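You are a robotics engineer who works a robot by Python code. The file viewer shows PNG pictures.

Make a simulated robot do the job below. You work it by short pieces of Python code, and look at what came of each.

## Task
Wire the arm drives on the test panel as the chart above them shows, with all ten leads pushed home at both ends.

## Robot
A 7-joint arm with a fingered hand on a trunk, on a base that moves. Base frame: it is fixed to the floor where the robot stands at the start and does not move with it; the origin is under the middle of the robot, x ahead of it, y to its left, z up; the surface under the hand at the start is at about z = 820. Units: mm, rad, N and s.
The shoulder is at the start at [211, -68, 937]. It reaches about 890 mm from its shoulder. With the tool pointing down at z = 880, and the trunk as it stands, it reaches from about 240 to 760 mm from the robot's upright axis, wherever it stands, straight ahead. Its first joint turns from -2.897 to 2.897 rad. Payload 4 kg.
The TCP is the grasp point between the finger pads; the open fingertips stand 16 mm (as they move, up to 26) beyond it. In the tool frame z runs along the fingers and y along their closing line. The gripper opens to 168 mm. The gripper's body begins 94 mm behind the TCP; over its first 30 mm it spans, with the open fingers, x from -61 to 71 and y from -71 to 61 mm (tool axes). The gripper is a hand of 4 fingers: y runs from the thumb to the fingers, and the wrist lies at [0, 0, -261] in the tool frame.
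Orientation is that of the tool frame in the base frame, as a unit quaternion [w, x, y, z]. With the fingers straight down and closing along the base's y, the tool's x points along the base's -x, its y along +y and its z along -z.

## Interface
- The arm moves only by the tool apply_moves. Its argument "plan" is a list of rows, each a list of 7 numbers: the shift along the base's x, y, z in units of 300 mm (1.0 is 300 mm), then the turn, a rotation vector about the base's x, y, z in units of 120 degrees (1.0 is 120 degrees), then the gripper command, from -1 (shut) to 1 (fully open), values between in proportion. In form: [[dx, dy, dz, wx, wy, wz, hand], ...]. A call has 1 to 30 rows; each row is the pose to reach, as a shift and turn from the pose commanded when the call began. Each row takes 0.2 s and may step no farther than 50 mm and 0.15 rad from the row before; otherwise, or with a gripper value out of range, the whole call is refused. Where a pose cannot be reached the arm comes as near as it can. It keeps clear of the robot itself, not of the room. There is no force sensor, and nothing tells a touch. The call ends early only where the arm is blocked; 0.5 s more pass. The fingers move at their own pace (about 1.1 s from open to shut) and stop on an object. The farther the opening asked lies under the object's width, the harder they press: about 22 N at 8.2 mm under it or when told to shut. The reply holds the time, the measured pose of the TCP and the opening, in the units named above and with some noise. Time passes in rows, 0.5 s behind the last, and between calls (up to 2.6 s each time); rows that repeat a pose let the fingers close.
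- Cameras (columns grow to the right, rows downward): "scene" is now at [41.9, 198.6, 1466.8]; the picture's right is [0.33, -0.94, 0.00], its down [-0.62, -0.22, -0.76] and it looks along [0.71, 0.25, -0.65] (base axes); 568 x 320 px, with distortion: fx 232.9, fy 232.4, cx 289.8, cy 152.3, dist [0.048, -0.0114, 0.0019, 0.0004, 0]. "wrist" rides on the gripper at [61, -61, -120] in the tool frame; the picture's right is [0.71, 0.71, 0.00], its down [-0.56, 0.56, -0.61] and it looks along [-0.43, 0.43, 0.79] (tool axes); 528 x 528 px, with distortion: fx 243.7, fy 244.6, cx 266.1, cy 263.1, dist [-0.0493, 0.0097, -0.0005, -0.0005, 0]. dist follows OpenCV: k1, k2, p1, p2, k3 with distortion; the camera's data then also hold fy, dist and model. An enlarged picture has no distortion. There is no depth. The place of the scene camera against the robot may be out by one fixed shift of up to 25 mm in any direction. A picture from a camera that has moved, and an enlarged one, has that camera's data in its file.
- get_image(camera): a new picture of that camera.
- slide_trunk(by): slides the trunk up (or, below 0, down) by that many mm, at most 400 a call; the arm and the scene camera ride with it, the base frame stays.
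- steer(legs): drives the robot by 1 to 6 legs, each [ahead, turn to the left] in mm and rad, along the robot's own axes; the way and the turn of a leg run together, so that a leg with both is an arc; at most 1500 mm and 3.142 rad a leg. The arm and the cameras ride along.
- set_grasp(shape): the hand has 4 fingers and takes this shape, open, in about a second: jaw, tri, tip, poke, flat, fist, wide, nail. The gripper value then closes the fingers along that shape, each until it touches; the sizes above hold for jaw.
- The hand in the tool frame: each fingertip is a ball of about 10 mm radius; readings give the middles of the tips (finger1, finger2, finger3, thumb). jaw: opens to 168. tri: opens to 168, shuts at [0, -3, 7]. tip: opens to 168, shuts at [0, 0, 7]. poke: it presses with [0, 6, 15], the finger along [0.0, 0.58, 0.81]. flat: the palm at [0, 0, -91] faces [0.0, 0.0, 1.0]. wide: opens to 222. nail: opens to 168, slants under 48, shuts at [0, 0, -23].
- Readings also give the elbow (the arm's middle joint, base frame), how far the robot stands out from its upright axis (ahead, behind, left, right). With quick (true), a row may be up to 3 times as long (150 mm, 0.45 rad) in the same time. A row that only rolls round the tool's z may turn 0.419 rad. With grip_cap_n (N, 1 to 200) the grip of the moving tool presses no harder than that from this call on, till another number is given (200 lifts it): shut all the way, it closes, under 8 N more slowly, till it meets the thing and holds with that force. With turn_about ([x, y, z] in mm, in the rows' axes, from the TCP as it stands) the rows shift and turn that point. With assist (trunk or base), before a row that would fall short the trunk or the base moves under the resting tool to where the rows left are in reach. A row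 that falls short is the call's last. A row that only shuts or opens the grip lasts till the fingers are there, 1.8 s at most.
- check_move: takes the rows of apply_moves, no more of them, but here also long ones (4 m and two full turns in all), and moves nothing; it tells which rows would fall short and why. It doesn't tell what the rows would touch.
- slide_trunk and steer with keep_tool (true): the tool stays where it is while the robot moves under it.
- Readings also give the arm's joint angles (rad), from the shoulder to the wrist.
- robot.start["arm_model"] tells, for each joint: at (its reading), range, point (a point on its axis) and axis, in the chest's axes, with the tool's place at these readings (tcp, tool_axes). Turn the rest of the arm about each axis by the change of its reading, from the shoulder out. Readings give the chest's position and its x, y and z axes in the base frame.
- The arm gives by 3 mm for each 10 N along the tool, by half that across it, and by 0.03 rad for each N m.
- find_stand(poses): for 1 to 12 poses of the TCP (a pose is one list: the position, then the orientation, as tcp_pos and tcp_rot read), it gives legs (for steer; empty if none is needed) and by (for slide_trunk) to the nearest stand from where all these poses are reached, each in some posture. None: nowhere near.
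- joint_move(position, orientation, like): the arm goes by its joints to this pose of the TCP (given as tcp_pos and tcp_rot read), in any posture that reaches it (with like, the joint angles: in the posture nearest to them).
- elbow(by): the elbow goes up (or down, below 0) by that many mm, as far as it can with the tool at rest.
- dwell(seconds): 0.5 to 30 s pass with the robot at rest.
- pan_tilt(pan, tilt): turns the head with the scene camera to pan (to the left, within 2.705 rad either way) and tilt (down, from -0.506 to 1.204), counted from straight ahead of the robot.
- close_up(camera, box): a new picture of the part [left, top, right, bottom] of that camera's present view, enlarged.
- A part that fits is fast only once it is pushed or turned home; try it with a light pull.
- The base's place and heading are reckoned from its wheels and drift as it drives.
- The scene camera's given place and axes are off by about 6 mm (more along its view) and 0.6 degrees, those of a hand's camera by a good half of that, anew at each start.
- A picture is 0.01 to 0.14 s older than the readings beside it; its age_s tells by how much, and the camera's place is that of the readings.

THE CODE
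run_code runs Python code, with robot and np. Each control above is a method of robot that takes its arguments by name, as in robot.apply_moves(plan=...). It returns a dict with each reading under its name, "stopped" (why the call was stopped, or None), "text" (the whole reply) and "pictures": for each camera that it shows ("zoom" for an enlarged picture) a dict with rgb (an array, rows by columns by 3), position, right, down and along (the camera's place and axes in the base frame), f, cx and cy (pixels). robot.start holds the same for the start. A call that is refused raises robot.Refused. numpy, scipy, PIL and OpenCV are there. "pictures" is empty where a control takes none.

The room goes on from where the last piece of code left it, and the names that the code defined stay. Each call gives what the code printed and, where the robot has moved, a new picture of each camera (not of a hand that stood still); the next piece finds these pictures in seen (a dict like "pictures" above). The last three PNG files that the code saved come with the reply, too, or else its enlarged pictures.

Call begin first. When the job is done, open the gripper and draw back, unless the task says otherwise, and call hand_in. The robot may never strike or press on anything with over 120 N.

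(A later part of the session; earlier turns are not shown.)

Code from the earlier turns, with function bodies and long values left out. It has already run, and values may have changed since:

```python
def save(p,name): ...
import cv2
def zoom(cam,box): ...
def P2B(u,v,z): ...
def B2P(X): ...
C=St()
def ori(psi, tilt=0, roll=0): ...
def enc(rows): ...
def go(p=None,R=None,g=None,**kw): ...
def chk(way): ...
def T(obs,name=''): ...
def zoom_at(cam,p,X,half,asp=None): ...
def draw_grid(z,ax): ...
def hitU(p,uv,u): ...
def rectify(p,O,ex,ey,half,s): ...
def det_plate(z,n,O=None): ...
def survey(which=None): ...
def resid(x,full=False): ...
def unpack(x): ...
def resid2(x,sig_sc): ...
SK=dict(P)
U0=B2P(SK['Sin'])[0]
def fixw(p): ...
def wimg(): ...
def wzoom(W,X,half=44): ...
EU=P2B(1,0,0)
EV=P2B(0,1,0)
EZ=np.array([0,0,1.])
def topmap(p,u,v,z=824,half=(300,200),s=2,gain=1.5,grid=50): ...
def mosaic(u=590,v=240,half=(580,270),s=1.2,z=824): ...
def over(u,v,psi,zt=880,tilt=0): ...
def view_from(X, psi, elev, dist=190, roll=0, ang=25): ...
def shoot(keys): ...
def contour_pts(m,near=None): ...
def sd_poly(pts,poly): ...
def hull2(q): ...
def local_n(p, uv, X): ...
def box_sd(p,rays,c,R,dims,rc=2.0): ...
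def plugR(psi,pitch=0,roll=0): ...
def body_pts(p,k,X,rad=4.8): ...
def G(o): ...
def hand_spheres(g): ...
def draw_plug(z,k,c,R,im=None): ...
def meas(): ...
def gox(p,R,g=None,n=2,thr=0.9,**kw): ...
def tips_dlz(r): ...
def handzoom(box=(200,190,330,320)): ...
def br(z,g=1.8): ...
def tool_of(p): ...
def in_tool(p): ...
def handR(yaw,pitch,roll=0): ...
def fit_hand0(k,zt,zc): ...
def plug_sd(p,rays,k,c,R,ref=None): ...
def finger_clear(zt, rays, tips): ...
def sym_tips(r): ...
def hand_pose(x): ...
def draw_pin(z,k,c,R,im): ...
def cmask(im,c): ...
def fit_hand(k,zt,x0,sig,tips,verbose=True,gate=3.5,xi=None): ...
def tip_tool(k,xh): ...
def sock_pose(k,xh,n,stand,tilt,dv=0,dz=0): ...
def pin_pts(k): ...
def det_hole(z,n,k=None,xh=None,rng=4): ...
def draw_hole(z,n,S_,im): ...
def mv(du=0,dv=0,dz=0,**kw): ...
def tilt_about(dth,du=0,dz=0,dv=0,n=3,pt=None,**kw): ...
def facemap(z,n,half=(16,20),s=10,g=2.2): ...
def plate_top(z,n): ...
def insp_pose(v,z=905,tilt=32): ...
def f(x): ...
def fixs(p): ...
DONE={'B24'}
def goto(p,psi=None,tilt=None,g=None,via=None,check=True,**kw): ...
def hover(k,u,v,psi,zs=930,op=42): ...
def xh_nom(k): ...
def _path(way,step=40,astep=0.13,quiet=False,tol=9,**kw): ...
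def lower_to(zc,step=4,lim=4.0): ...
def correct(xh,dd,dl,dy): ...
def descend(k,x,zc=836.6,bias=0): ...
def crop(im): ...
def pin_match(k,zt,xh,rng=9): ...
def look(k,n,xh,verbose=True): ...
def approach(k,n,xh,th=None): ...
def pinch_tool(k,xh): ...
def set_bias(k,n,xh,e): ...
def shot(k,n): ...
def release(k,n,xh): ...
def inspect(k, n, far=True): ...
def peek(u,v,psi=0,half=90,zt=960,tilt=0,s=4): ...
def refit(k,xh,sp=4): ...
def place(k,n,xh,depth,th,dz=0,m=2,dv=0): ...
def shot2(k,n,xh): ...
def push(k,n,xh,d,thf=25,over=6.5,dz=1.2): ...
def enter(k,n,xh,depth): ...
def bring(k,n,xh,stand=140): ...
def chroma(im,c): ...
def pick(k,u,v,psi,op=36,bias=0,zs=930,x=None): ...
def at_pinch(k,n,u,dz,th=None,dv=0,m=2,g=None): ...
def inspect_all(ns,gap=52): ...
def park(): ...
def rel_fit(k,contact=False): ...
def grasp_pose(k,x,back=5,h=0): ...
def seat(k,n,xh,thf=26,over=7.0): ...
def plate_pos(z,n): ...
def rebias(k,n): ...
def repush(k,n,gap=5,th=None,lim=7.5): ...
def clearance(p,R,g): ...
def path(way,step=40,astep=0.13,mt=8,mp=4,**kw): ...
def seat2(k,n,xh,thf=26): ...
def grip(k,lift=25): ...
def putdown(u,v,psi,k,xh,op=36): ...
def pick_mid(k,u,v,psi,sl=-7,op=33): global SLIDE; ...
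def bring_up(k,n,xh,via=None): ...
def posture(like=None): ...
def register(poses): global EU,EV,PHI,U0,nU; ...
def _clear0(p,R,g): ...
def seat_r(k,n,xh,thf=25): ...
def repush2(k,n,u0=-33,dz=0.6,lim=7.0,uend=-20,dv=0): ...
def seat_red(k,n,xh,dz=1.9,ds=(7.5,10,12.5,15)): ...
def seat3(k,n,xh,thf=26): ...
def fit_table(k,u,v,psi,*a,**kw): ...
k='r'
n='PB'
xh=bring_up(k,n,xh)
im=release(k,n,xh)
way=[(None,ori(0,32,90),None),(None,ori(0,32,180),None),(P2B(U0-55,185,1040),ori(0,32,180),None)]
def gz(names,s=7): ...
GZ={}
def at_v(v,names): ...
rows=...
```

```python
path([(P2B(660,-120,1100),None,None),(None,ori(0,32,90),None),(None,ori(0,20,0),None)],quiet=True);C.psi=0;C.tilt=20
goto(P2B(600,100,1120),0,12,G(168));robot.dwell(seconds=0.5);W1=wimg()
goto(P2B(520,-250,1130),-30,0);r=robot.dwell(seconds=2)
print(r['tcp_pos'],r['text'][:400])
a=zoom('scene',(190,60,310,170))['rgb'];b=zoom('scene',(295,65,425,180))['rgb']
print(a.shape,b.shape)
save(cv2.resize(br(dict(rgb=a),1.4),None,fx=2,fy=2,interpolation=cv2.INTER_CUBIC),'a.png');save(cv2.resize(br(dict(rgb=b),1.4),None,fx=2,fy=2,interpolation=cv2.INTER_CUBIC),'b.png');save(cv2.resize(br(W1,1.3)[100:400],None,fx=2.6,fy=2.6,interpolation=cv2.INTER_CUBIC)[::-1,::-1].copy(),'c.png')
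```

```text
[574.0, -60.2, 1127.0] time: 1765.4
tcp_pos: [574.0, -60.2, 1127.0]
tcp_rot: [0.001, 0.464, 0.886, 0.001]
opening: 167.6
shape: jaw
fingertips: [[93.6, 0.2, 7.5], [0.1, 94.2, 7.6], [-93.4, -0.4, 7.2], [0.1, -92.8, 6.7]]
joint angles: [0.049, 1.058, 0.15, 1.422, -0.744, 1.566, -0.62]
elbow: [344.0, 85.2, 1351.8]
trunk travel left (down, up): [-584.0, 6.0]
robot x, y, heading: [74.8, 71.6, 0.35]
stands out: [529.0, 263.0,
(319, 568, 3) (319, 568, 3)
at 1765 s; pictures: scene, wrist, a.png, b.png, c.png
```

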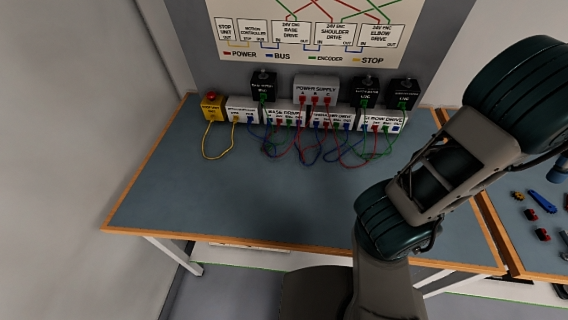

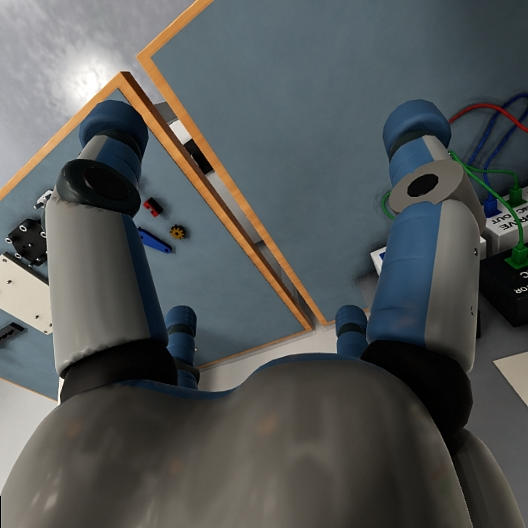

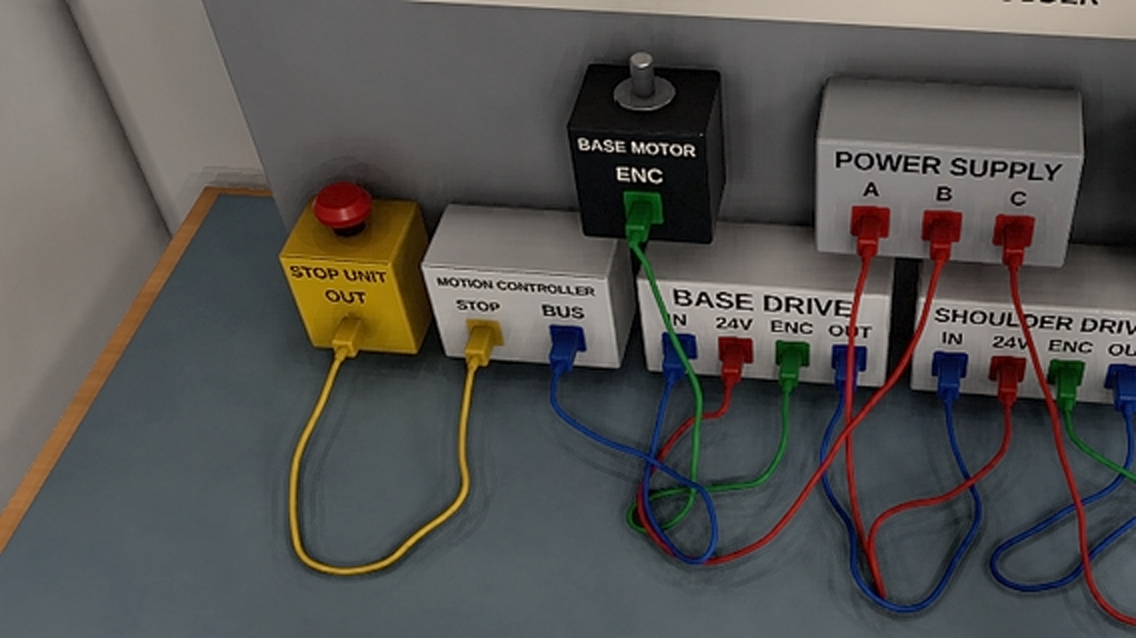

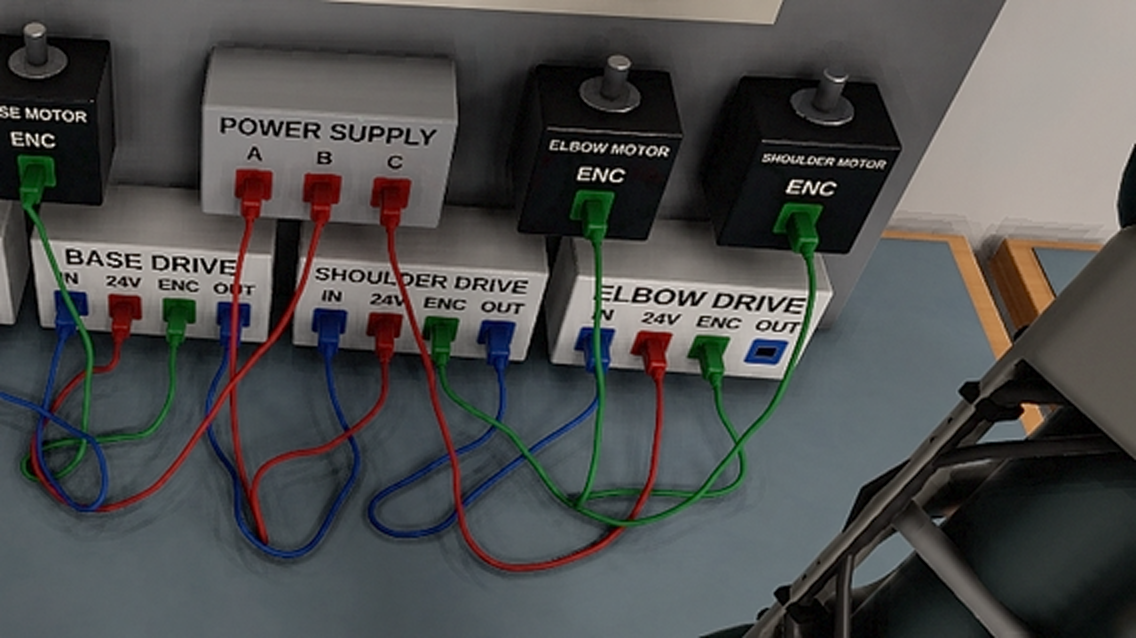

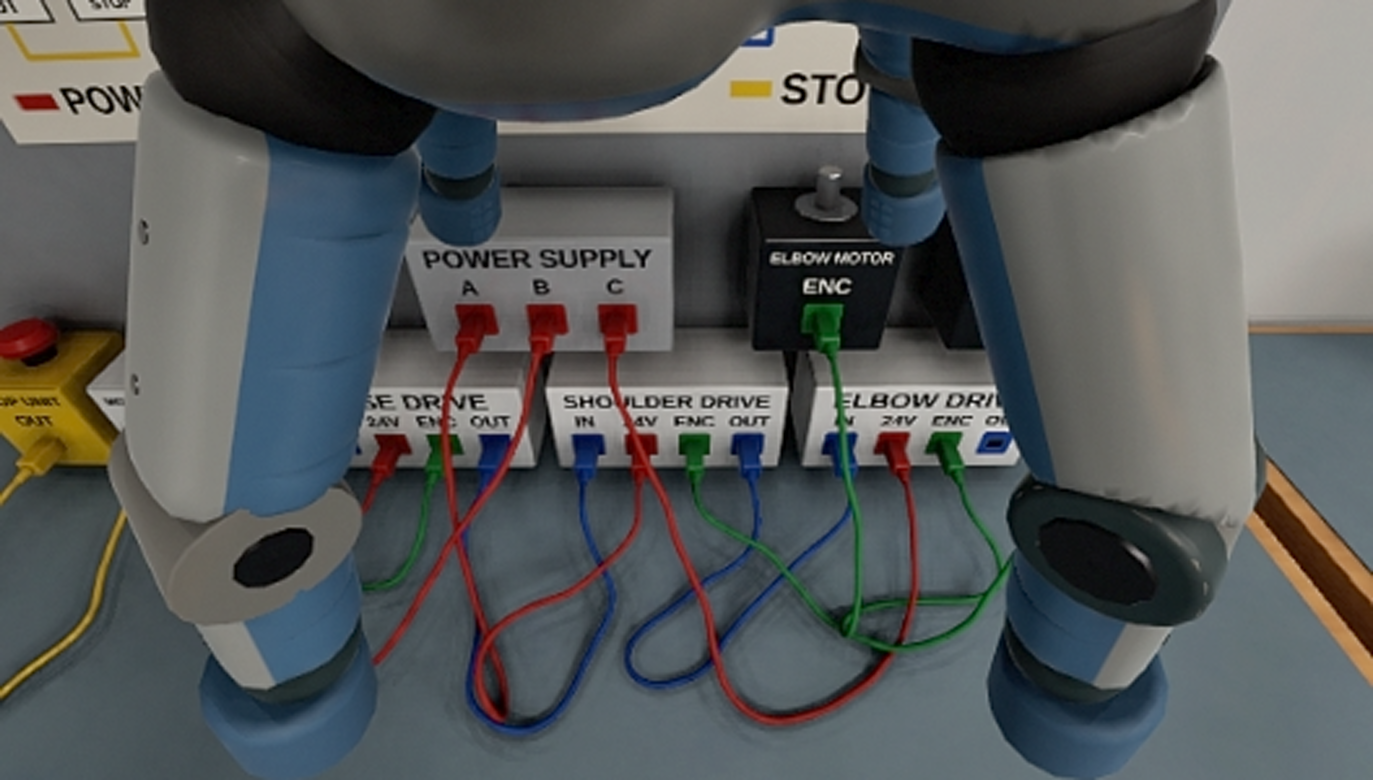

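Request:
hand_in()

```text
Handed in.
```

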